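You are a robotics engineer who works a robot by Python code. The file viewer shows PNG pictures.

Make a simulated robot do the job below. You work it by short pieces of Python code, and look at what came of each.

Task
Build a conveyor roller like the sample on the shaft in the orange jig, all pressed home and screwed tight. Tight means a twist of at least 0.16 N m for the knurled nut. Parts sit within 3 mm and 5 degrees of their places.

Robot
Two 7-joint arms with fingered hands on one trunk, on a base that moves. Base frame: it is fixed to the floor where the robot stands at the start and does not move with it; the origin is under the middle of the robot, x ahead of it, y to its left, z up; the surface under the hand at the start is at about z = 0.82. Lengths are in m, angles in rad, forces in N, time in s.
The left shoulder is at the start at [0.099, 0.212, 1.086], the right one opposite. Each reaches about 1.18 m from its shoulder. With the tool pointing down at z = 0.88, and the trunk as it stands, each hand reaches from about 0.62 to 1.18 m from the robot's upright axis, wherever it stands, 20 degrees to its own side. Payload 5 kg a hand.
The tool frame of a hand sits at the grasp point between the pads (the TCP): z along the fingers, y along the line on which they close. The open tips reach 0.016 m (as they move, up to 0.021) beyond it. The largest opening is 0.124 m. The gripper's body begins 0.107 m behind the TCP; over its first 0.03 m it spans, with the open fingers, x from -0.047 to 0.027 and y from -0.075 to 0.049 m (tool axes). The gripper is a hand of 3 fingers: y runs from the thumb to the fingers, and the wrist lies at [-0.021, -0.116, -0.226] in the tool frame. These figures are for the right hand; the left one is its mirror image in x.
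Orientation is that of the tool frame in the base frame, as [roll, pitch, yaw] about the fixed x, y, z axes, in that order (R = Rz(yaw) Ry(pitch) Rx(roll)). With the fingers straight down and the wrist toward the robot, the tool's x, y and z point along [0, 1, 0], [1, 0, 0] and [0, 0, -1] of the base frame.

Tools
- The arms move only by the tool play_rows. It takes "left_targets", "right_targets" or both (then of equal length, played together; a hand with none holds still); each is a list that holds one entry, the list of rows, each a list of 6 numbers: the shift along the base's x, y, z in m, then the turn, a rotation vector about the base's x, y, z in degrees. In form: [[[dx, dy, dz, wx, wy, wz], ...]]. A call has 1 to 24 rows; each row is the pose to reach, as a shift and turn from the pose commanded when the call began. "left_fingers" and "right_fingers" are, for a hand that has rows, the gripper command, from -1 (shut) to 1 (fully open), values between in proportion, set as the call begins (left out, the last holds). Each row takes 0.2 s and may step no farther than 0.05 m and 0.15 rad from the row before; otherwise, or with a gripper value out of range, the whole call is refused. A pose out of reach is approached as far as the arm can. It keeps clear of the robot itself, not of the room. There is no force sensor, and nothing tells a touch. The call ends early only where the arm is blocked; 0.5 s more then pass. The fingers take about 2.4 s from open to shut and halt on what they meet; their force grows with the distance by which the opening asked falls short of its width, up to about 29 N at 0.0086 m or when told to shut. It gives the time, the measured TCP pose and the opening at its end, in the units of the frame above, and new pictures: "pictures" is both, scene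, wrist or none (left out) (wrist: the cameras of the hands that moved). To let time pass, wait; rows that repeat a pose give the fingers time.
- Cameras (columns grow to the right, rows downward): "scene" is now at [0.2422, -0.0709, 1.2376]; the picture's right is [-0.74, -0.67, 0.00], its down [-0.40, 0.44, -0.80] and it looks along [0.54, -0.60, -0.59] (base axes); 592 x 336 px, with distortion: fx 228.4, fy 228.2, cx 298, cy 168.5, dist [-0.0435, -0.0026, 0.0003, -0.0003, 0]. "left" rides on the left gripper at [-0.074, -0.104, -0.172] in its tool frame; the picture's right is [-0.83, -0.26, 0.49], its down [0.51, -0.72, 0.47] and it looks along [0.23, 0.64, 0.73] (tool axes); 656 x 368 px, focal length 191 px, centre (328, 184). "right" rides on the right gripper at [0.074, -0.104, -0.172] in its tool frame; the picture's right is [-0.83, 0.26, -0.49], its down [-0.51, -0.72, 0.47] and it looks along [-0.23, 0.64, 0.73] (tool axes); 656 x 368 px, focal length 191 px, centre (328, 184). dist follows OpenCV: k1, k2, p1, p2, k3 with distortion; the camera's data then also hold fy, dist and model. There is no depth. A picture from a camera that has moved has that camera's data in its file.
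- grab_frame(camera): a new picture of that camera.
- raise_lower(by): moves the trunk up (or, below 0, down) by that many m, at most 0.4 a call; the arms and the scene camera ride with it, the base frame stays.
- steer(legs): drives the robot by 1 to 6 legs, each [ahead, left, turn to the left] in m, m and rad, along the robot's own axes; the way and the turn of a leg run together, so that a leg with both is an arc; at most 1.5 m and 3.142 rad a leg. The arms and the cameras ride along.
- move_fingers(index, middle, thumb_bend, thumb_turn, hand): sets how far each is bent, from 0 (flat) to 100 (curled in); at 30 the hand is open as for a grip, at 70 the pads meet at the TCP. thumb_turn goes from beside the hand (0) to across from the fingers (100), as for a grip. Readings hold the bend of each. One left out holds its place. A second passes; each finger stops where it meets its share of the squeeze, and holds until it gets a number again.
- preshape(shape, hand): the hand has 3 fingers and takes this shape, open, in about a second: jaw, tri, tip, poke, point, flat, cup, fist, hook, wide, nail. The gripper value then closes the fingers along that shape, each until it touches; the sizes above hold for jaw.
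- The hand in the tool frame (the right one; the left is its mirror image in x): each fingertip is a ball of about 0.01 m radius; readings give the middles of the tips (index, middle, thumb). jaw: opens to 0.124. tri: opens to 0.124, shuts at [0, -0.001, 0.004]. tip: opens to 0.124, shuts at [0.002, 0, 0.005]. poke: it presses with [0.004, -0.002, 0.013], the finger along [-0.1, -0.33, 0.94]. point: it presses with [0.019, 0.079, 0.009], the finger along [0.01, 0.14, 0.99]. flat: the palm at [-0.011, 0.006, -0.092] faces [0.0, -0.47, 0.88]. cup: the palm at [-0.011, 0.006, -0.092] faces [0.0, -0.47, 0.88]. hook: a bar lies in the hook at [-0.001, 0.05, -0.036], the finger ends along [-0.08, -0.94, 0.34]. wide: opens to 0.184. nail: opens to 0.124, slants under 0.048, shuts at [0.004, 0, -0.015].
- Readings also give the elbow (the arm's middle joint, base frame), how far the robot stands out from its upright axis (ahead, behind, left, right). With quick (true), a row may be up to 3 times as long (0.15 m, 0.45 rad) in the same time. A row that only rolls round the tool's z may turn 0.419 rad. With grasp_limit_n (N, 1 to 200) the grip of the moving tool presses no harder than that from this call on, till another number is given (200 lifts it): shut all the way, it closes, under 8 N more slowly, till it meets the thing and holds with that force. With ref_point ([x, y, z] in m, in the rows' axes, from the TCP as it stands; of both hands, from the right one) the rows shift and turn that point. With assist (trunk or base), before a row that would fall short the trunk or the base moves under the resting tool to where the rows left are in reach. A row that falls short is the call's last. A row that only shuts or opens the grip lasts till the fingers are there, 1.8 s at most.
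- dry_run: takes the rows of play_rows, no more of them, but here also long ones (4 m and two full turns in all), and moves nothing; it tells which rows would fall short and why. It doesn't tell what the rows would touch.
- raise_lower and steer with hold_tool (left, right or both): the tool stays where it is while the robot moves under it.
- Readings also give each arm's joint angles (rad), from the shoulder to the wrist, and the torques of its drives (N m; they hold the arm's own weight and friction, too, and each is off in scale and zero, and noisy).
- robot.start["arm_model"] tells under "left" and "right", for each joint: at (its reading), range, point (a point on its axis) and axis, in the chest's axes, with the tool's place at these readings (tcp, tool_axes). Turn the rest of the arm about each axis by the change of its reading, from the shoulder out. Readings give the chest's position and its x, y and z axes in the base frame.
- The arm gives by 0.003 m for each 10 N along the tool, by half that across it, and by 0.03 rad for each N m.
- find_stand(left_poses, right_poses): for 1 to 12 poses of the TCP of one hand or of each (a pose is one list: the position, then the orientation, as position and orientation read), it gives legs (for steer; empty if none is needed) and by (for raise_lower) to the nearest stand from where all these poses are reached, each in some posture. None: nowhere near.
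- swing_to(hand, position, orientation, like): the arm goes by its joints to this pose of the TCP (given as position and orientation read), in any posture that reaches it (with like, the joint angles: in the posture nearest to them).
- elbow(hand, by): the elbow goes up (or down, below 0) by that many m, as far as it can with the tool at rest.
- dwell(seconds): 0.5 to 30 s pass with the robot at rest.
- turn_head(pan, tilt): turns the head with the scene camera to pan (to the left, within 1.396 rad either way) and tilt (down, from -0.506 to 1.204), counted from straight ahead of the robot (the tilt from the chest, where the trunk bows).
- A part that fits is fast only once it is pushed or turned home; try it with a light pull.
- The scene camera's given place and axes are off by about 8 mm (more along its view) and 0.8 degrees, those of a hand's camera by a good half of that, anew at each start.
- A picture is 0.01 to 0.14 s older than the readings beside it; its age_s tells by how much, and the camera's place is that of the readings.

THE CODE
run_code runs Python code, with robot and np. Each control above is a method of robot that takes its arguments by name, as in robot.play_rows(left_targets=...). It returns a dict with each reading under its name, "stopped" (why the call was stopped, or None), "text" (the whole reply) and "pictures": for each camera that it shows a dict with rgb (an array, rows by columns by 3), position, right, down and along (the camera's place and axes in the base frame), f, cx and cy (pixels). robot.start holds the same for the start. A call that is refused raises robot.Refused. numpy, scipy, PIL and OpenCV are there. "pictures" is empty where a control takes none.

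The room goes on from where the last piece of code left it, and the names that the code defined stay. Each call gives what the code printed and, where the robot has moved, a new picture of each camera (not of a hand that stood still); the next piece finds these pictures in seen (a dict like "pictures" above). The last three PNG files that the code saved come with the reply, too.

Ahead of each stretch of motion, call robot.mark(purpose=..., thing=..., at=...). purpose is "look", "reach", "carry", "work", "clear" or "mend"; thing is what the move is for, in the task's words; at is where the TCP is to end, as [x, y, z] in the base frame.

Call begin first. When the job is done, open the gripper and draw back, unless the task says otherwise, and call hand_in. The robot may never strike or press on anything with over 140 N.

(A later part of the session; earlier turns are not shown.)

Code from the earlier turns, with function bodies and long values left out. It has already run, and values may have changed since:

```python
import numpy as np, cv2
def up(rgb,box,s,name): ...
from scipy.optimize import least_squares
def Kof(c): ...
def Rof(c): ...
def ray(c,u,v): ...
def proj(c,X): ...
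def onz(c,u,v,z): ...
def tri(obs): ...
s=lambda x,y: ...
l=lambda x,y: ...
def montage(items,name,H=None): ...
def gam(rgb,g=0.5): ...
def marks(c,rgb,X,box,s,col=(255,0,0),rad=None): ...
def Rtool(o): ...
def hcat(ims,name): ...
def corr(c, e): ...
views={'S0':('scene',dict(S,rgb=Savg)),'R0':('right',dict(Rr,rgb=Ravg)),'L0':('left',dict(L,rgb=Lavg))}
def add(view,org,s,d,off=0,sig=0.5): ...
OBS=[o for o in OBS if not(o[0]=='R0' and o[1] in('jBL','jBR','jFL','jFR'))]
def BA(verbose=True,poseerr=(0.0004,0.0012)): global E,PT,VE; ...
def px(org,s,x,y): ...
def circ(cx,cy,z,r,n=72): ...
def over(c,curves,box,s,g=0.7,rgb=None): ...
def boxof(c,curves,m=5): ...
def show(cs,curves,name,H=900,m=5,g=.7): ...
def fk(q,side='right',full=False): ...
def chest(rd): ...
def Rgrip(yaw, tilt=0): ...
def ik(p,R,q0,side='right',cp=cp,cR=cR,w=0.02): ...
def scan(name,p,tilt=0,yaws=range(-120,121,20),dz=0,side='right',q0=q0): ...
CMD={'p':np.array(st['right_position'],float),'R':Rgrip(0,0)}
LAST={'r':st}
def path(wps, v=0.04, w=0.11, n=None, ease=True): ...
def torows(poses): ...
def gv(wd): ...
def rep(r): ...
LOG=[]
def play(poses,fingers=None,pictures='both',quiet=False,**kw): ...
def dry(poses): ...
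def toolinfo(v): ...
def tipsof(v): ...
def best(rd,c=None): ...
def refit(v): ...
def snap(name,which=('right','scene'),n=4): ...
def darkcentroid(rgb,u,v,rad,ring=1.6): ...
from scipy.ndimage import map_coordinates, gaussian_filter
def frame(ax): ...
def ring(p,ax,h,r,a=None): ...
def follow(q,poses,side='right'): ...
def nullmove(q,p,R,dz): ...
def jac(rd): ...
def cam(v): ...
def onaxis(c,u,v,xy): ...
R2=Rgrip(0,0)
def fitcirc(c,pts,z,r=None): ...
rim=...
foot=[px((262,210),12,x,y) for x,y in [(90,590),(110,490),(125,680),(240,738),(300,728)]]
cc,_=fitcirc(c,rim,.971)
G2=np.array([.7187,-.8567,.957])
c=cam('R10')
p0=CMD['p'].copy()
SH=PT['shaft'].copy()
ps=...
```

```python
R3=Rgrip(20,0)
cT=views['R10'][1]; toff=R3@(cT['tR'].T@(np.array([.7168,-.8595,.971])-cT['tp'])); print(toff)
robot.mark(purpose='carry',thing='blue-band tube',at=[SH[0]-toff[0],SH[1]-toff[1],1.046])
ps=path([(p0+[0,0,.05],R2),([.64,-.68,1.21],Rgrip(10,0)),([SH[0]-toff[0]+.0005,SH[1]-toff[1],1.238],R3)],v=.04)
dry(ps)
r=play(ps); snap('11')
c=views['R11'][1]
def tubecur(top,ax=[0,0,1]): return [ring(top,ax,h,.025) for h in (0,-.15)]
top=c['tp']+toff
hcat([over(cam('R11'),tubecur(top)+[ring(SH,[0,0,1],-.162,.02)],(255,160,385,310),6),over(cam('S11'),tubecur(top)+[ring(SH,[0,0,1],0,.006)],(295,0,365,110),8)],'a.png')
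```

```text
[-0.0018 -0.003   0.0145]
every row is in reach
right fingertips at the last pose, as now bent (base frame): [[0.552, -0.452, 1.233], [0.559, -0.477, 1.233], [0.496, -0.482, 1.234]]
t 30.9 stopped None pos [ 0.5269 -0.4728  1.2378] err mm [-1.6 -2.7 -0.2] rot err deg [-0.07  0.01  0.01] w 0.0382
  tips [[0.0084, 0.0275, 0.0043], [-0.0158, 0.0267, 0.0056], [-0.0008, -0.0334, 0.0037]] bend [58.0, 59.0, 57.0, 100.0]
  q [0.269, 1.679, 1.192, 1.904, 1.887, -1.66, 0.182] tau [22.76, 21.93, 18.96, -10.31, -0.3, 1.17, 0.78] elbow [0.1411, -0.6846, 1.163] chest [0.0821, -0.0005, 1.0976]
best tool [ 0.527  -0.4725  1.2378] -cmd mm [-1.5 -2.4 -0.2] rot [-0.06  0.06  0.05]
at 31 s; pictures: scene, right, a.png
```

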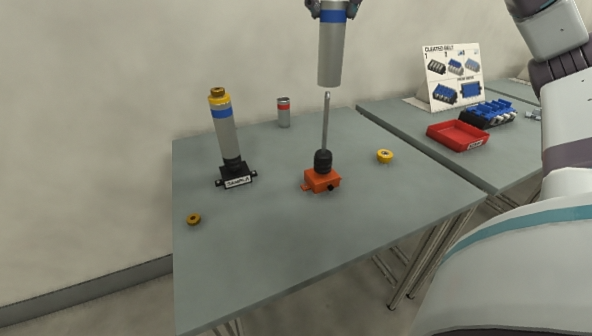

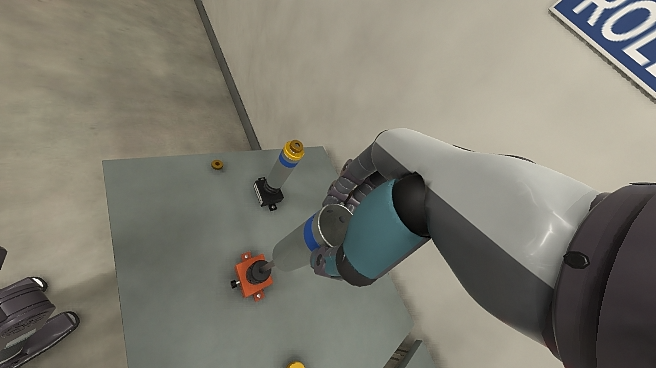

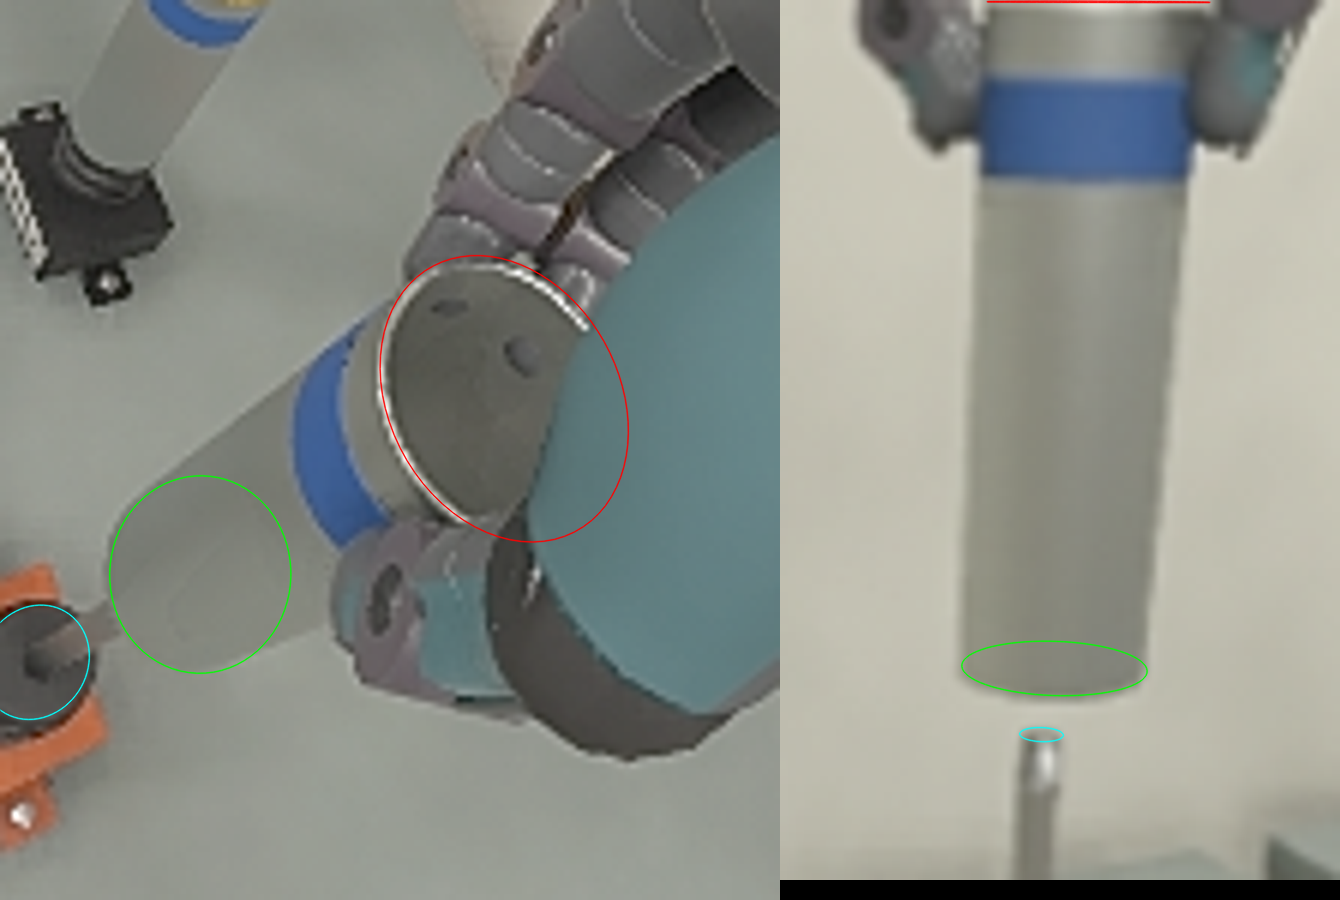

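```python
p1=np.array([SH[0]-toff[0]+.0005,SH[1]-toff[1]+.0005,1.0615])
ps=path([(p1,R3)],v=.025)
r=play(ps); snap('12')
c=views['R12'][1]
tl=cT['tR'].T@(np.array([.7168,-.8595,.971])-cT['tp'])
top=c['tp']+c['tR']@tl; ax=c['tR']@cT['tR'].T@np.array([0,0,1.]); print('foot',top-.15*ax,'vs shaft',(top-.15*ax-SH)*1000)
cur=tubecur(top,ax)+[circ(*SH[:2],.9225,.02),circ(*SH[:2],.871,.025)]
hcat([over(cam('R12'),cur,(250,190,360,305),8),over(cam('S12'),cur,(300,130,345,190),15)],'a.png')
```

```text
t 33.3 stopped None pos [ 0.5295 -0.4704  1.0619] err mm [ 1.  -0.8  0.4] rot err deg [0.09 0.25 0.07] w 0.0381
  tips [[0.0084, 0.0275, 0.0043], [-0.0158, 0.0267, 0.0056], [-0.0008, -0.0334, 0.0037]] bend [58.0, 59.0, 57.0, 100.0]
  q [0.202, 1.414, 1.038, 2.154, 1.689, -1.517, 0.162] tau [19.99, 20.89, 20.74, -8.59, -0.27, 1.02, 0.53] elbow [0.0947, -0.688, 1.0385] chest [0.0821, -0.0006, 1.0976]
best tool [ 0.5287 -0.4707  1.0612] -cmd mm [ 0.2 -1.1 -0.3] rot [0.11 0.25 0.1 ]
foot [ 0.526  -0.4739  0.9257] vs shaft [  -0.221    -0.7338 -158.5797]
at 33 s; pictures: scene, right, a.png
```

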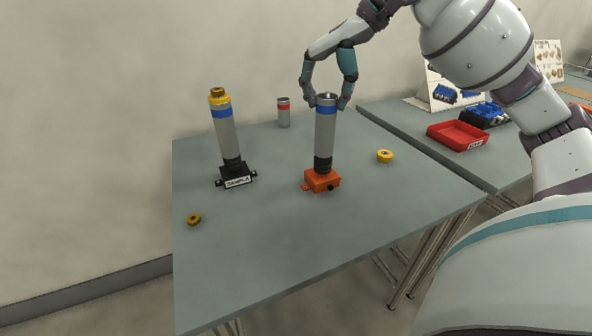

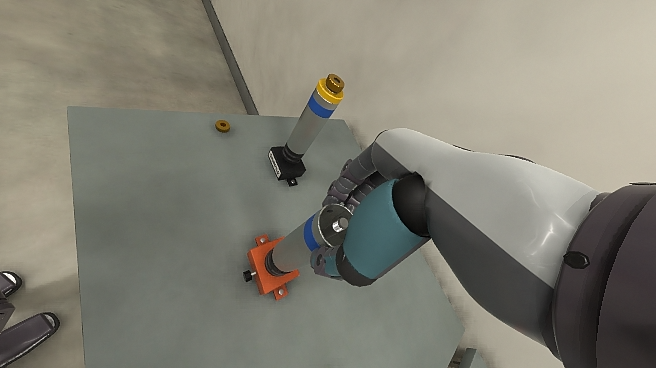

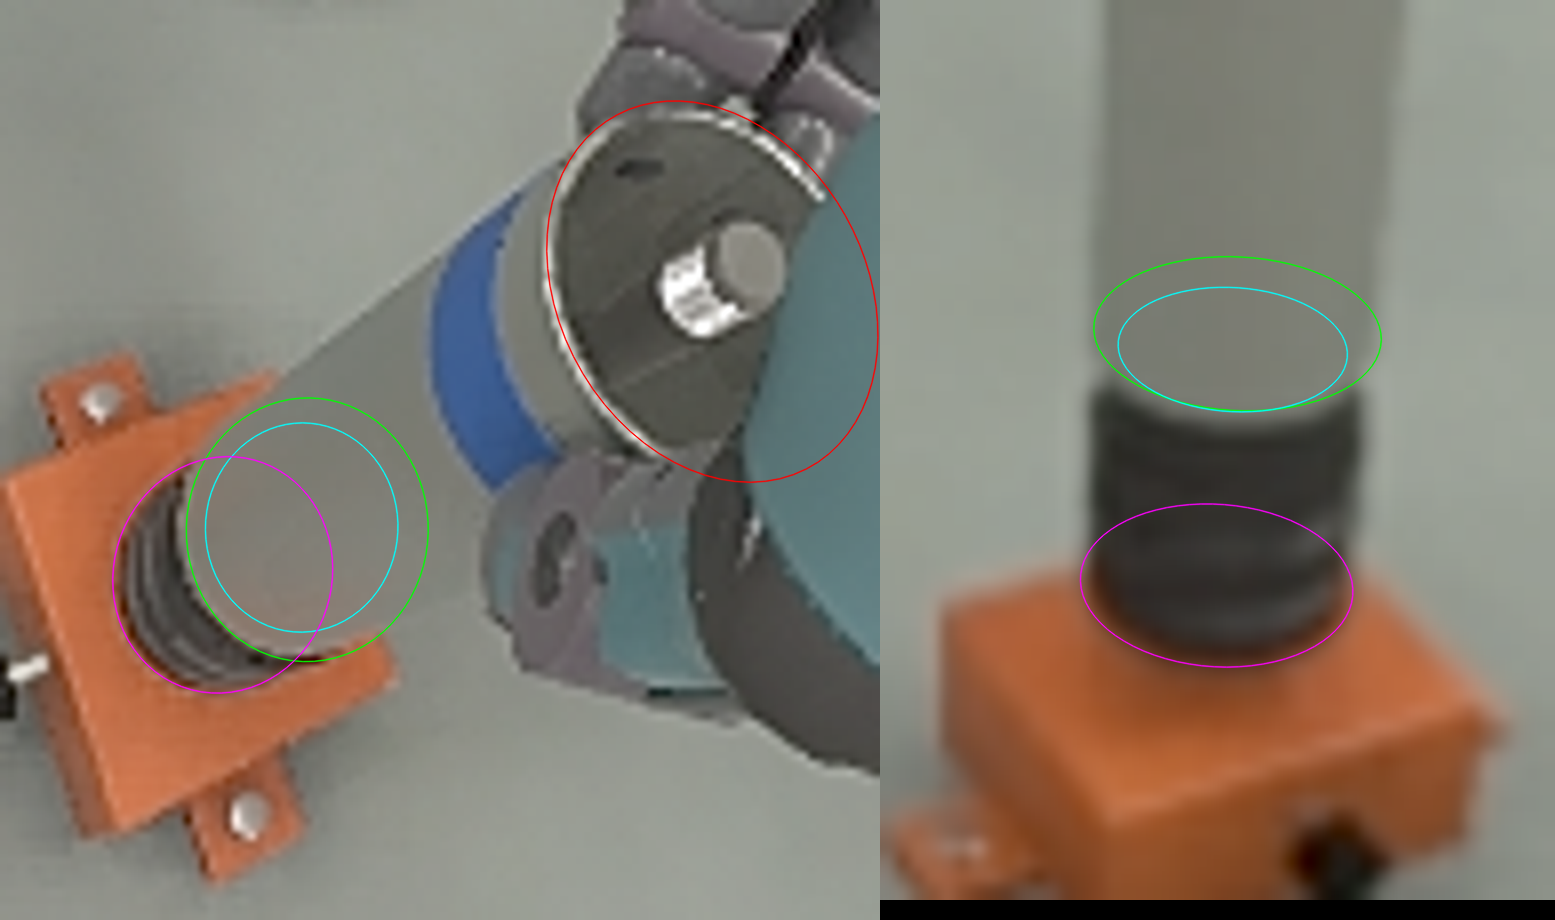

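```python
robot.mark(purpose='work',thing='blue-band tube',at=[.5288,-.4702,1.046])
p1=CMD['p']+[.0005,.0006,0]
r=play([(p1+[0,0,-d],R3) for d in (.002,.004,.007,.010,.013,.016,.018,.019)],-1,grasp_limit_n=200); snap('13')
def tubeview(n,zf=.910):
    cur=[circ(*SH[:2],zf+.15,.025),circ(*SH[:2],zf,.025),circ(*SH[:2],.871,.025)]
    hcat([over(cam('R'+n),cur,(250,180,365,305),7),over(cam('S'+n),cur,(300,85,350,190),9)],'a.png')
tubeview('13')
```

```text
t 35.0 stopped None pos [ 0.5283 -0.4691  1.0461] err mm [-0.7 -0.1  3.6] rot err deg [ 0.    0.16 -0.05] w 0.0361
  tips [[0.0094, 0.0274, 0.0049], [-0.0151, 0.0259, 0.0052], [-0.0008, -0.0334, 0.0037]] bend [58.0, 59.0, 57.0, 100.0]
  q [0.194, 1.395, 1.021, 2.171, 1.667, -1.499, 0.159] tau [14.06, 20.57, 17.41, -8.02, -0.04, 0.27, 0.65] elbow [0.095, -0.6876, 1.0331] chest [0.0829, -0.0006, 1.0985]
best tool [ 0.5291 -0.4695  1.0469] -cmd mm [ 0.  -0.5  4.4] rot [-0.    0.11  0.04]
at 35 s; pictures: scene, right, a.png
```

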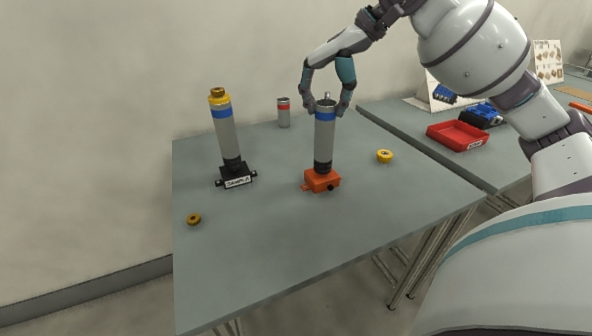

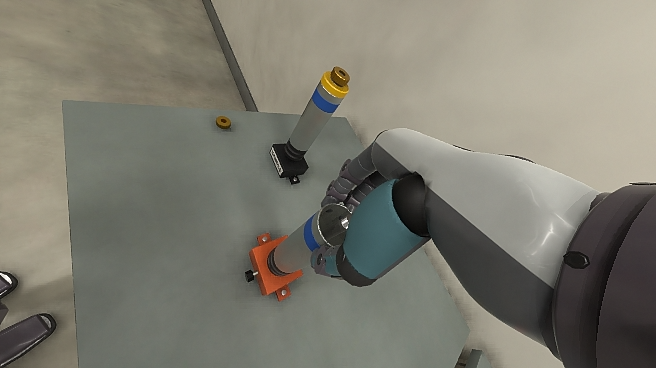

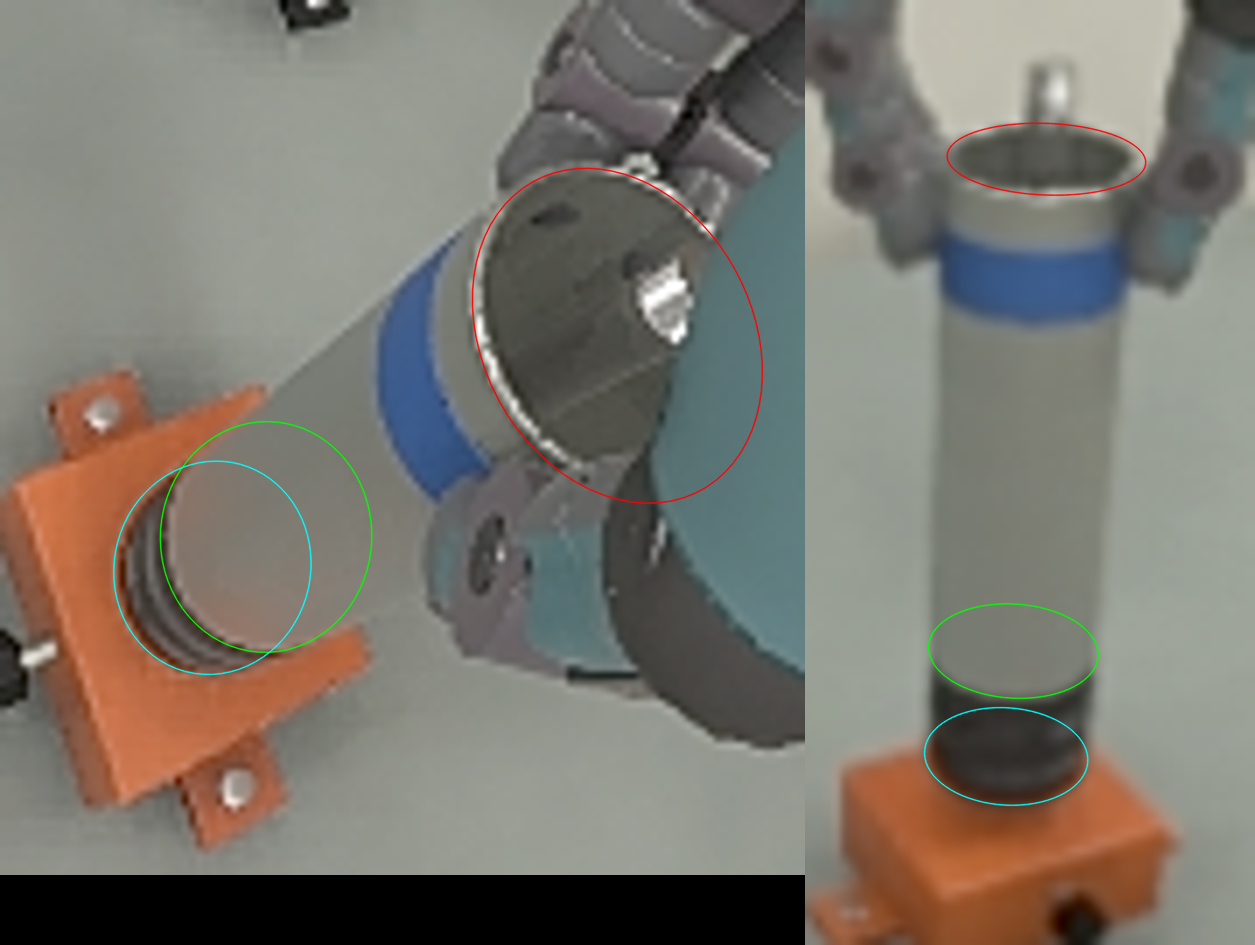

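```python
p1=CMD['p'].copy()
r=play([(p1+[0,0,-d],R3) for d in (.003,.006,.009,.010,.010)]); snap('14')
tubeview('14')
ims=[]
for n in ('13','14'):
    ims.append(over(cam('S'+n),[],(305,85,345,180),10))
ims.append(over(cam('R13'),[],(295,190,360,275),7));ims.append(over(cam('R14'),[],(295,190,360,275),7))
hcat(ims,'b.png')
```

```text
t 36.0 stopped None pos [ 0.5275 -0.4696  1.0454] err mm [-1.5 -0.6 12.9] rot err deg [-0.14 -0.27  0.12] w 0.0374
  tips [[0.009, 0.0267, 0.0053], [-0.016, 0.0263, 0.0039], [0.0, -0.0337, 0.0029]] bend [59.0, 60.0, 57.0, 100.0]
  q [0.162, 1.389, 1.044, 2.175, 1.66, -1.487, 0.154] tau [3.6, 16.85, 10.12, -6.32, -0.09, -1.48, 0.21] elbow [0.0868, -0.6848, 1.0298] chest [0.0805, 0.002, 1.0995]
best tool [ 0.5282 -0.4689  1.0451] -cmd mm [-0.8  0.1 12.6] rot [-0.12 -0.32  0.08]
at 36 s; pictures: scene, a.png, b.png
```

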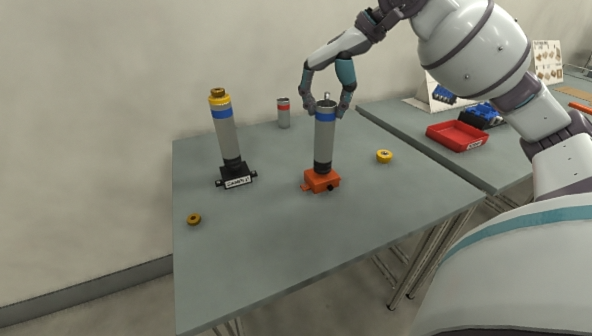

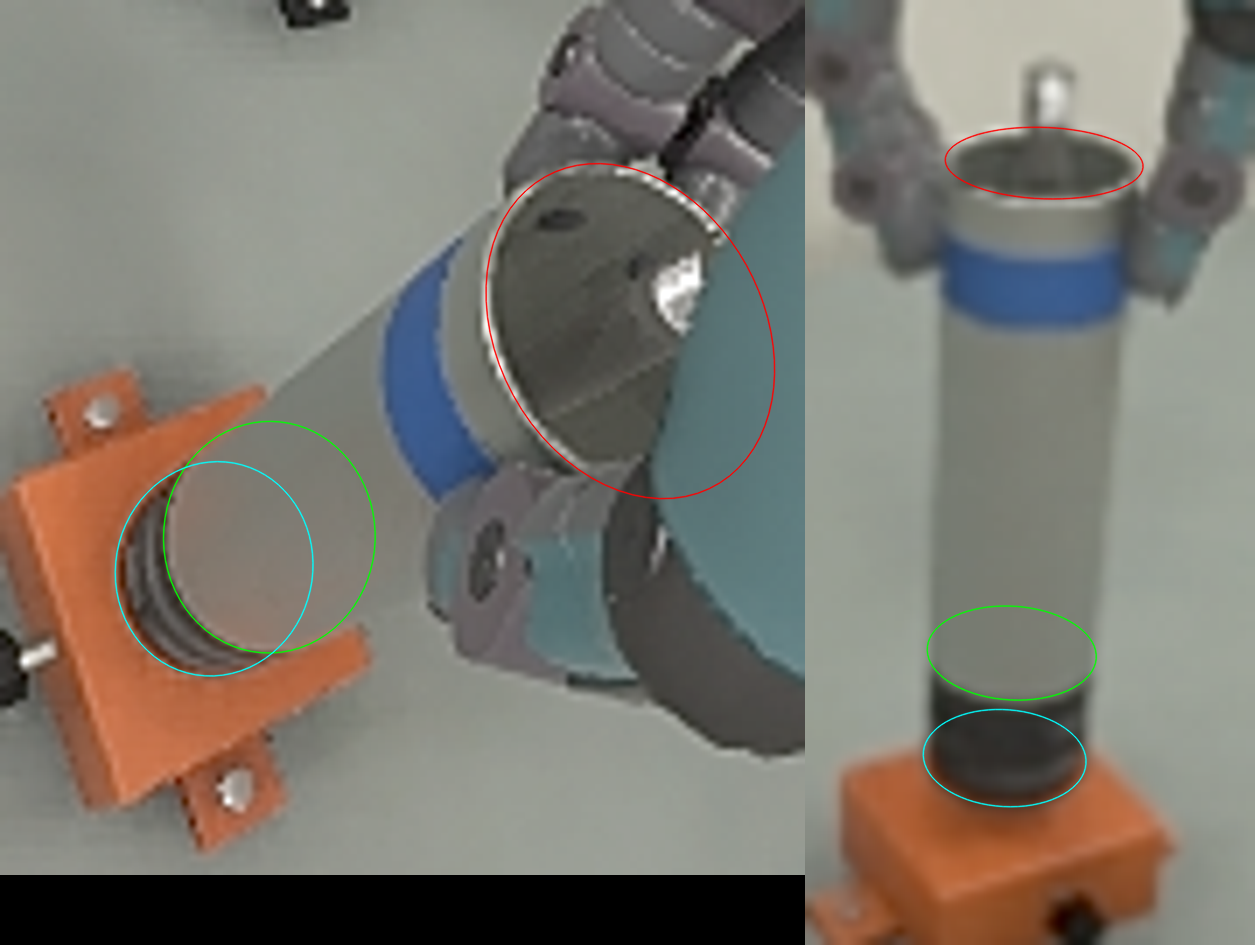

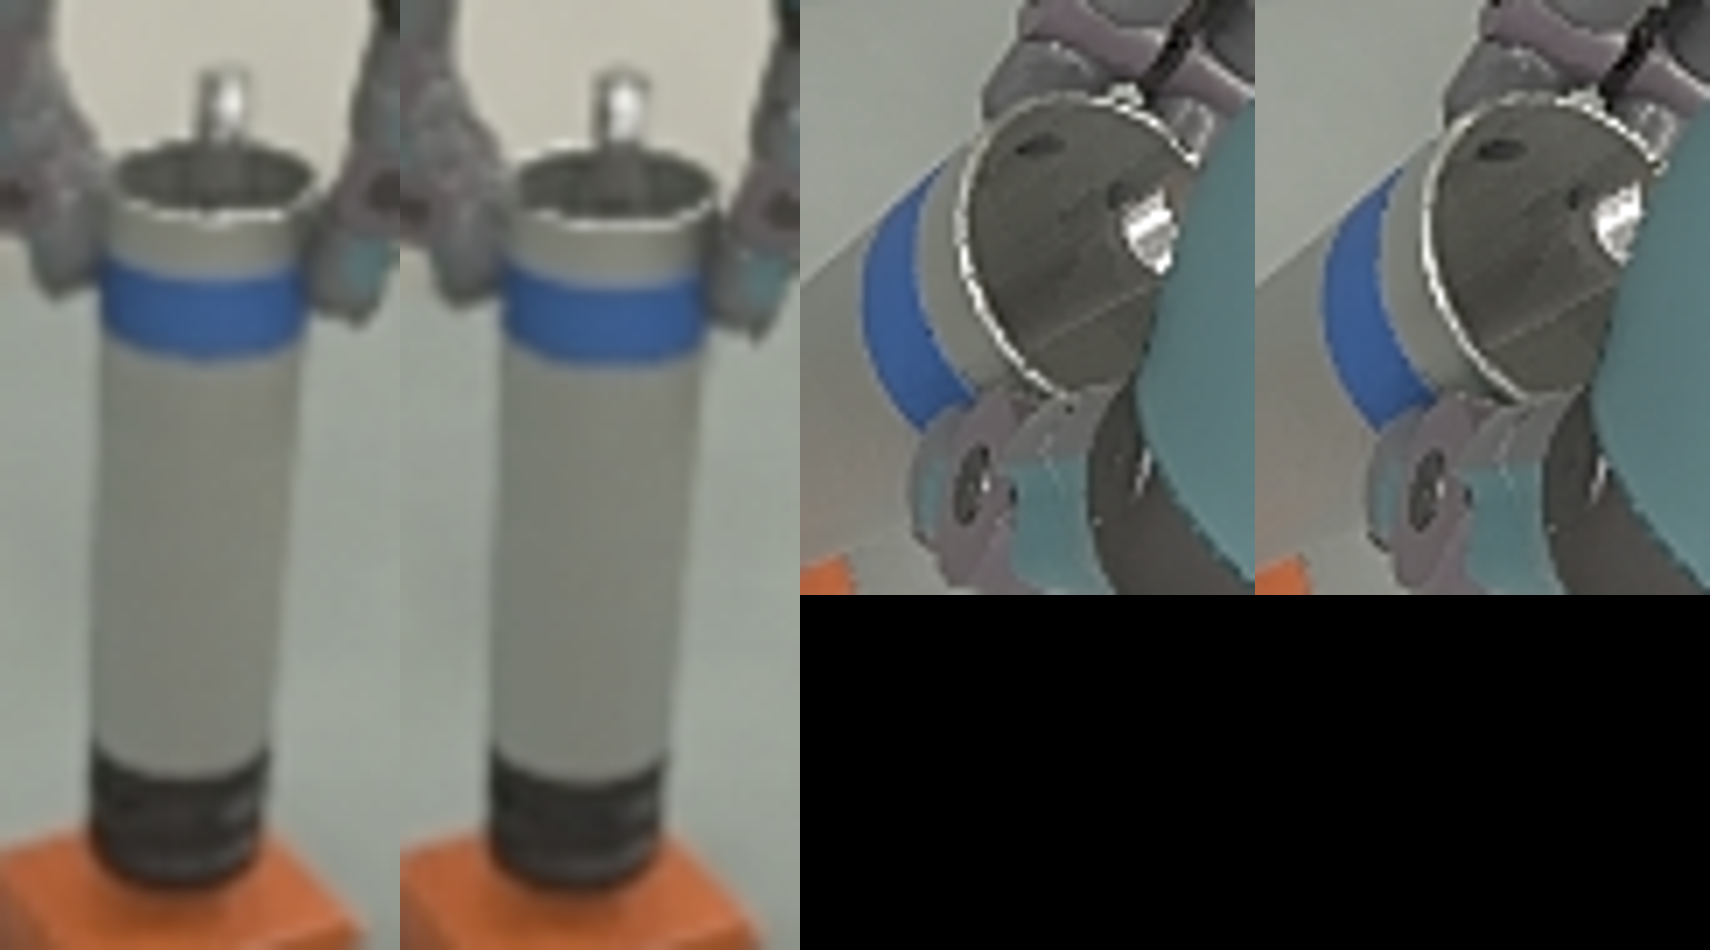

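```python
def profile(v,xy,r,z0,z1,span=40,off=0):
    c=cam(v); a0=np.arctan2(c['position'][1]-xy[1],c['position'][0]-xy[0])+np.radians(off)
    zs=np.arange(z0,z1,.00025); out=[]
    for a in a0+np.radians(np.linspace(-span,span,17)):
        X=np.stack([np.full_like(zs,xy[0]+r*np.cos(a)),np.full_like(zs,xy[1]+r*np.sin(a)),zs],1); p=proj(c,X)
        out.append([map_coordinates(c['rgb'][...,k].astype(float),[p[:,1],p[:,0]],order=1) for k in range(3)])
    return zs,np.mean(out,0).T
def cross(zs,s,zc,w=.006):
    m=(zs>zc-w)&(zs<zc+w); z=zs[m]; y=s[m]; lo,hi=y[:4].mean(),y[-4:].mean()
    t=np.clip((y-lo)/(hi-lo),0,1); return z[-1]-t.sum()*.00025+.000125
def heights(v,xy,off=0,span=35):
    zs,col=profile(v,xy,.025,.89,1.08,span,off); b=col[:,2]-col[:,0]; g=col.mean(1)
    return np.round([cross(zs,g,.910,.007),cross(zs,b,1.030),cross(zs,b,1.047)],4)
sx=PT['samp'][:2]
for v in ('S0','S13','S14','R2','R4','R5','R7','R12','R13','R14'):
    print(v,'sample',heights(v,sx),'mine',heights(v,SH[:2],off=-20 if v[0]=='R' else 0,span=25) if v in('S13','S14','R13','R14') else '')
```

```text
S0 sample [0.91   1.028  1.0467] mine 
S13 sample [0.9099 1.028  1.0467] mine [0.9096 1.0279 1.0462]
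S14 sample [0.9101 1.028  1.0466] mine [0.9088 1.0275 1.0457]
code40:11: RuntimeWarning: invalid value encountered in divide
  t=np.clip((y-lo)/(hi-lo),0,1); return z[-1]-t.sum()*.00025+.000125
R2 sample [0.9109    nan    nan] mine 
R4 sample [0.9115 1.0287 1.0472] mine 
R5 sample [0.9111 1.0285 1.0471] mine 
R7 sample [0.9104 1.0268 1.0465] mine 
R12 sample [0.9107 1.0276 1.0467] mine 
R13 sample [0.911  1.0277 1.047 ] mine [0.915  1.0283 1.0475]
R14 sample [0.9117 1.0281 1.0476] mine [0.9122 1.0272 1.0458]
at 36 s; pictures: none, as the robot has not moved
```

```python
p1=CMD['p'].copy()
r=play([([p1[0],p1[1],z],R3) for z in (1.039,1.045,1.049,1.051)]); snap('15')
for v in ('S14','S15'):
    zs,col=profile(v,SH[:2],.0245,.855,.93,25)
    print(v,heights(v,SH[:2],span=25),'head bottom',cross(zs,col[:,0]-col[:,1],.872,.012))
hcat([over(cam('S'+n),[],(300,85,350,190),9) for n in ('14','15')],'a.png')
```

```text
t 37.2 stopped None pos [ 0.5285 -0.4696  1.0497] err mm [-0.5 -0.6 -1.3] rot err deg [0.04 0.05 0.07] w 0.037
  tips [[0.009, 0.0267, 0.0053], [-0.016, 0.0263, 0.0039], [0.0, -0.0337, 0.0029]] bend [58.0, 60.0, 57.0, 100.0]
  q [0.173, 1.401, 1.045, 2.168, 1.674, -1.497, 0.159] tau [20.65, 21.91, 20.35, -8.91, -0.31, 1.09, 0.78] elbow [0.0936, -0.6879, 1.0317] chest [0.0834, -0.0001, 1.0987]
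best tool [ 0.5296 -0.4693  1.0507] -cmd mm [ 0.6 -0.3 -0.3] rot [0.06 0.06 0.1 ]
S14 [0.9088 1.0275 1.0457] head bottom 0.8698697473375351
S15 [0.9134 1.03   1.049 ] head bottom 0.8727131398368986
at 37 s; pictures: scene, right, a.png
```

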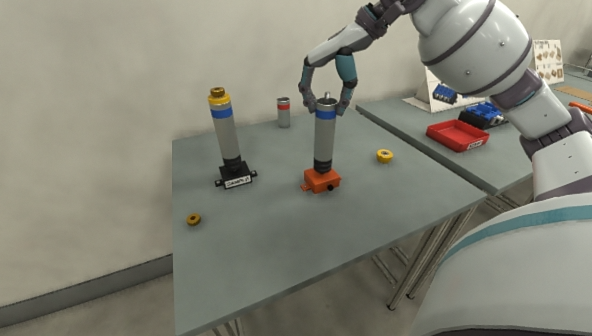

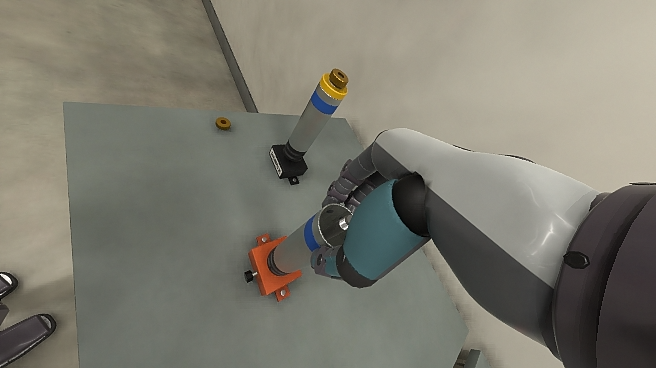

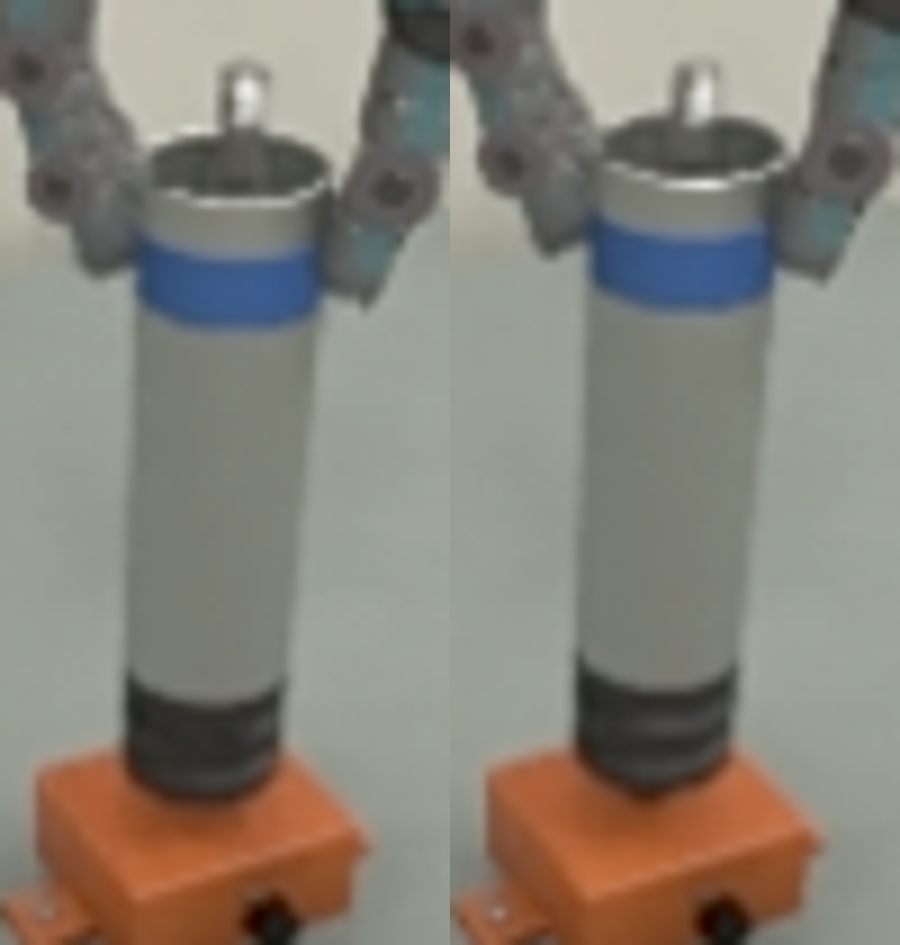

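```python
CP=PT['cap'].copy()
p1=CMD['p'].copy()
r=play([([p1[0],p1[1],z],R3) for z in (1.047,1.043,1.042)],pictures='none')
robot.mark(purpose='clear',thing='blue-band tube',at=[p1[0],p1[1],1.12])
r=play([([p1[0],p1[1],z],R3) for z in (1.044,1.045,1.046,1.048)],gv(.082),pictures='none')
R4=Rgrip(10,0)
ps=path([([p1[0],p1[1]-.002,1.115],R3),([.50,-.56,1.125],R3),([.455,-.68,1.0],R4),([CP[0]+.002,CP[1]+.003,.905],R4)],v=.04)
o=follow(np.array(LAST['r']['right_joint angles']),ps+[([CP[0],CP[1],.845],R4)])
print(len(ps))
for q_,pp in o[::3]+[o[-1]]: print(q_,pp[3],pp[4])
print(np.array([p for p,_ in ps]))
```

```text
t 38.0 stopped None pos [ 0.5279 -0.4703  1.0461] err mm [-1.1 -1.3  4.1] rot err deg [ 0.09 -0.07  0.01] w 0.0371
  tips [[0.009, 0.0267, 0.0053], [-0.016, 0.0263, 0.0039], [0.0, -0.0337, 0.0029]] bend [59.0, 60.0, 57.0, 100.0]
  q [0.169, 1.391, 1.042, 2.175, 1.665, -1.494, 0.157] tau [14.94, 20.39, 17.72, -7.88, -0.26, 0.43, 0.48] elbow [0.0915, -0.6867, 1.0291] chest [0.0829, 0.0004, 1.0989]
t 39.2 stopped None pos [ 0.5288 -0.4701  1.0476] err mm [-0.2 -1.1 -0.4] rot err deg [ 0.07 -0.01  0.01] w 0.0627
  tips [[0.0098, 0.0416, 0.0055], [-0.0158, 0.0414, 0.0048], [0.0001, -0.0448, 0.0023]] bend [50.0, 49.0, 52.0, 100.0]
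  q [0.173, 1.395, 1.042, 2.171, 1.669, -1.497, 0.157] tau [16.99, 21.01, 19.59, -8.75, -0.3, 0.77, 0.62] elbow [0.0926, -0.6859, 1.0348] chest [0.0833, 0.0001, 1.0988]
13
[ 0.1892  1.4252  1.0595  2.1511  1.6963 -1.5169  0.1679] [ 0.0989 -0.6895  1.0448] [ 0.2136 -0.66    1.1298]
[ 0.2466  1.4375  1.1297  2.024   1.757  -1.6442  0.0743] [ 0.1019 -0.6901  1.0521] [ 0.2078 -0.6779  1.1516]
[ 0.2578  1.2802  1.1945  1.9306  1.6482 -1.7699 -0.0933] [ 0.0734 -0.6795  0.9843] [ 0.1717 -0.7027  1.0895]
[ 0.2081  1.081   1.1893  1.9325  1.4848 -1.7318 -0.2207] [ 0.0314 -0.6494  0.903 ] [ 0.1323 -0.6982  0.9962]
[ 0.1758  0.9689  1.1358  1.9316  1.4164 -1.6534 -0.3232] [ 0.0058 -0.6244  0.8611] [ 0.1122 -0.6854  0.9399]
[ 0.1561  0.8916  1.0809  1.9301  1.366  -1.5831 -0.3876] [-0.0116 -0.6038  0.8339] [ 0.0991 -0.6716  0.9003]
[[ 0.529  -0.4691  1.0693]
 [ 0.529  -0.47    1.1043]
 [ 0.5268 -0.4786  1.1185]
 [ 0.5134 -0.5203  1.1234]
 [ 0.4992 -0.5624  1.1249]
 [ 0.4877 -0.5941  1.1138]
 [ 0.4761 -0.6248  1.0878]
 [ 0.4657 -0.6518  1.0535]
 [ 0.4577 -0.6727  1.0171]
 [ 0.4529 -0.6859  0.9832]
 [ 0.4494 -0.6958  0.9458]
 [ 0.4479 -0.7001  0.9175]
 [ 0.4476 -0.701   0.905 ]]
at 39 s; pictures: scene, right
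```

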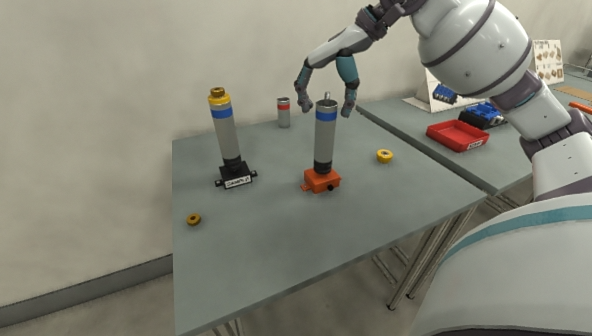

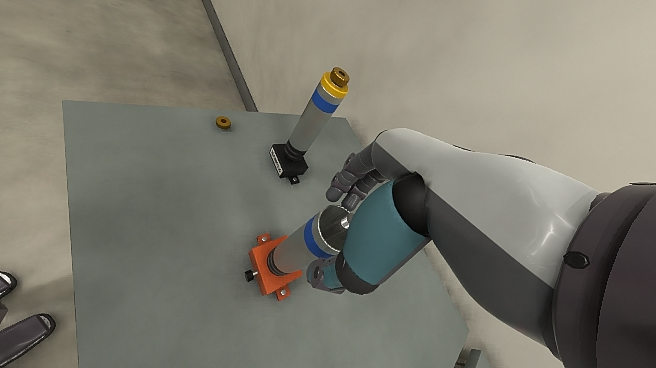

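```python
def tabclear(pp):
    # clearance of the forearm axis (elbow to wrist) from the table tops
    a=np.array([.465,-.019]); n=np.array([.916,-.401]); best_=9
    for t in np.linspace(0,1,21):
        X=pp[4]*(1-t)+pp[5]*t
        for Y in (X,pp[3]*(1-t)+pp[4]*t):
            d=max(0,-(Y[:2]-a)@n); h=max(0,Y[2]-.821); best_=min(best_,np.hypot(d,h))
    return best_
qn=np.array(LAST['r']['right_joint angles'])
for yaw in (-40,-20,0,20,40,60):
    R4=Rgrip(yaw,0)
    ps=path([([p1[0],p1[1]-.002,1.115],R3),([.50,-.56,1.125],R3),([.455,-.68,1.0],Rgrip((yaw*2+20)/3,0)),([CP[0]+.002,CP[1]+.003,.905],R4)],v=.04)
    o=follow(qn,ps+[([CP[0],CP[1],.845],R4)]); print(yaw,o[-1][0],o[-1][1][3],round(tabclear(o[-1][1]),3))
c0,C0=chest(LOG[6][2]); print('before',tabclear(c0+fk(LOG[6][2]['right_joint angles'],'right',True)[2]@C0.T))
```

```text
-40 [ 0.0688  0.8862  1.0377  2.1591  0.8451 -1.6068  0.5503] [-0.0336 -0.6018  0.8415] 0.125
-20 [ 0.1098  0.857   1.0763  2.0864  1.046  -1.5486  0.1559] [-0.0298 -0.5939  0.8275] 0.118
0 [ 0.1427  0.8712  1.0873  1.9863  1.2624 -1.5578 -0.2142] [-0.0189 -0.5981  0.8286] 0.11
20 [ 0.1659  0.9198  1.0668  1.8718  1.4643 -1.6174 -0.5533] [-0.0038 -0.6112  0.8424] 0.105
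40 [ 0.1785  0.9939  1.0156  1.756   1.6399 -1.7059 -0.8663] [ 0.0136 -0.6292  0.867 ] 0.107
60 [ 0.1793  1.0865  0.9378  1.6513  1.7856 -1.8056 -1.1654] [ 0.0326 -0.6485  0.9003] 0.12
before 0.15733140438311677
at 39 s; pictures: none, as the robot has not moved
```

```python
R4=Rgrip(0,0)
robot.mark(purpose='reach',thing='yellow cap',at=[CP[0]+.002,CP[1]+.003,.846])
ps=path([([p1[0],p1[1]-.002,1.115],R3),([.50,-.56,1.125],Rgrip(15,0)),([.455,-.68,1.0],Rgrip(5,0)),([CP[0]+.002,CP[1]+.003,.90],R4)],v=.035)
dry(ps)
r=play(ps,gv(.08)); snap('16')
cur=[circ(*CP[:2],CP[2],.025),circ(*CP[:2],CP[2],.0065),circ(*CP[:2],CP[2]-.01,.025),circ(*CP[:2],.821,.023)]
hcat([over(cam('R16'),cur,(280,208,345,272),14),over(cam('S16'),cur,(365,135,405,175),14)],'a.png')
```

```text
every row is in reach
right fingertips at the last pose, as now bent (base frame): [[0.496, -0.693, 0.895], [0.496, -0.718, 0.895], [0.395, -0.702, 0.897]]
t 42.9 stopped None pos [ 0.4492 -0.7012  0.9003] err mm [ 1.6 -0.2  0.3] rot err deg [-0.06 -0.03  0.24] w 0.0791
  tips [[0.0097, 0.0496, 0.0051], [-0.015, 0.0487, 0.0053], [-0.0007, -0.0502, 0.0036]] bend [44.0, 44.0, 45.0, 99.0]
  q [0.15, 0.949, 1.141, 1.988, 1.318, -1.618, -0.161] tau [6.74, 22.95, 18.59, -1.1, 0.16, 0.72, 0.56] elbow [-0.0039, -0.6212, 0.8583] chest [0.0832, -0.0, 1.0989]
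best tool [ 0.4491 -0.7008  0.9002] -cmd mm [1.5 0.2 0.2] rot [-0.07 -0.05  0.3 ]
at 43 s; pictures: scene, right, a.png
```

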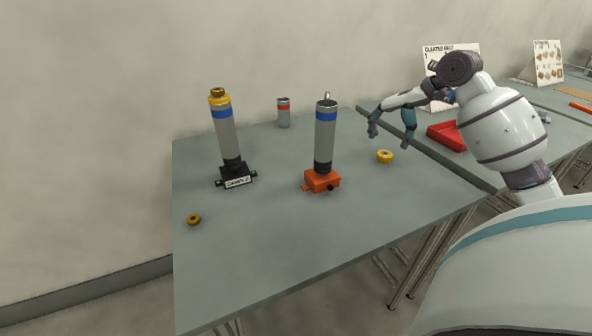

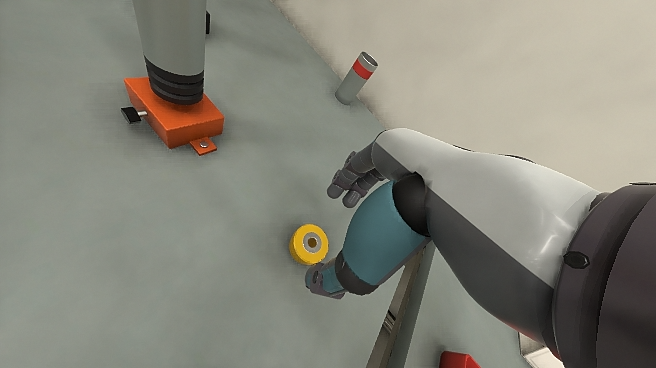

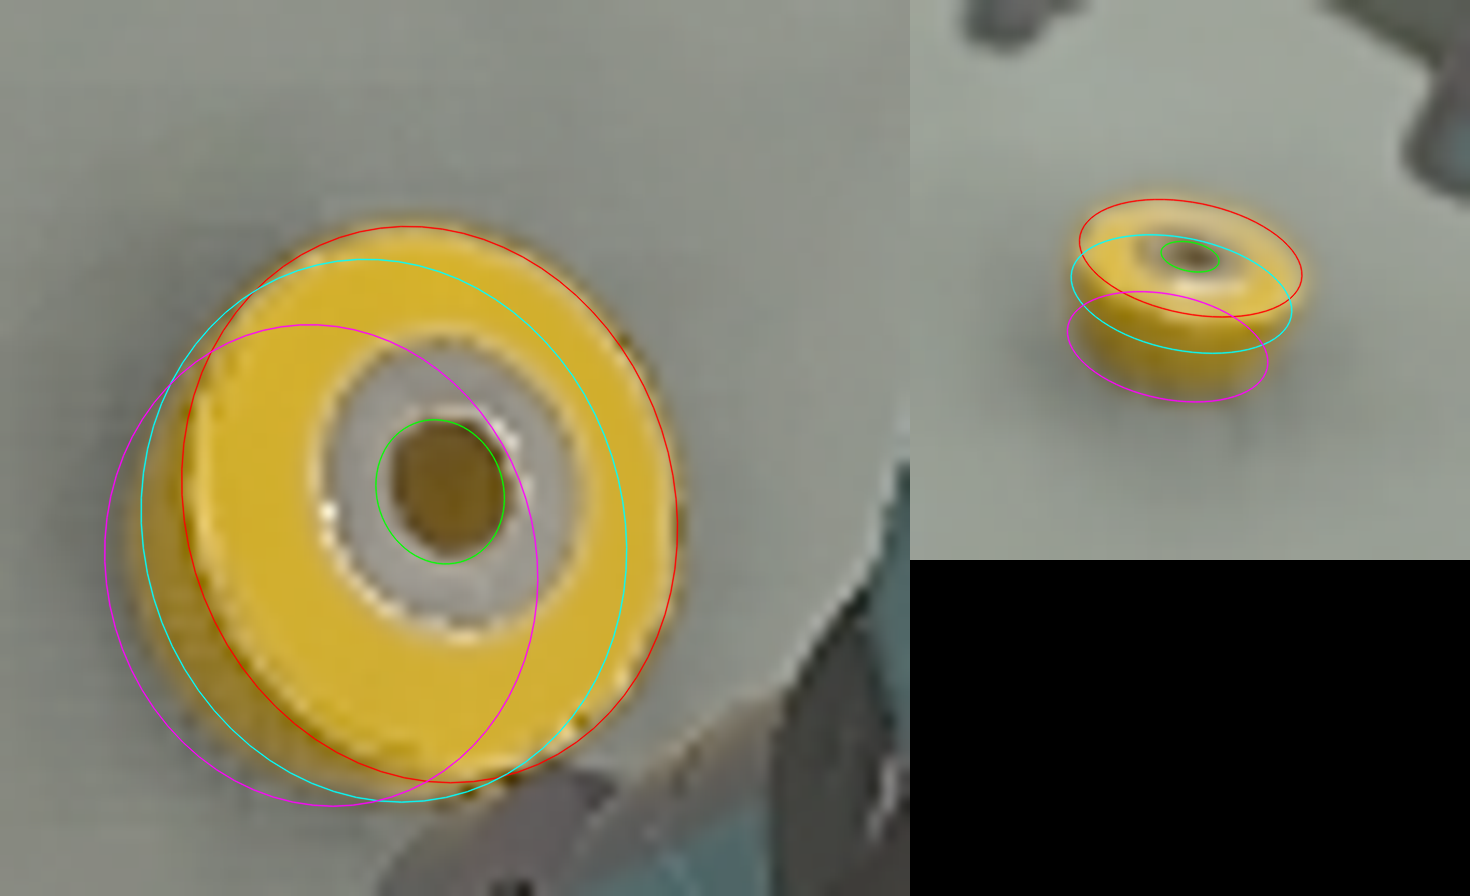

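```python
c=views['R16'][1]
hcat([over(c,[],(112,40,232,162),8,g=.55),over(c,[],(330,44,388,110),10)],'a.png')
add('R16',(280,208),14,{'cap':(451,487)},sig=.3)
BA(False); print(PT['cap'],PT['shaft'],E['right'])
print(heights('R16',PT['shaft'][:2],span=30))
CP=PT['cap'].copy()
cur=[circ(*CP[:2],CP[2]-.002,.0255),circ(*CP[:2],CP[2],.0065),circ(*CP[:2],CP[2],.013),circ(*CP[:2],CP[2]-.012,.0255)]
sx=PT['samp'][:2]
hcat([over(cam('R16'),cur,(280,208,345,272),12),over(cam('R14'),[circ(*sx,z,r_) for z,r_ in ((1.06,.0255),(1.07,.0255),(1.072,.013),(1.073,.016),(1.087,.016))],(310,58,362,112),14)],'b.png')
```

```text
[ 0.4457 -0.7044  0.847 ] [ 0.526  -0.4733  1.0846] [-0.0012 -0.0007  0.0017  0.005   0.0076 -0.0023]
[0.9096    nan    nan]
at 43 s; pictures: a.png, b.png
```

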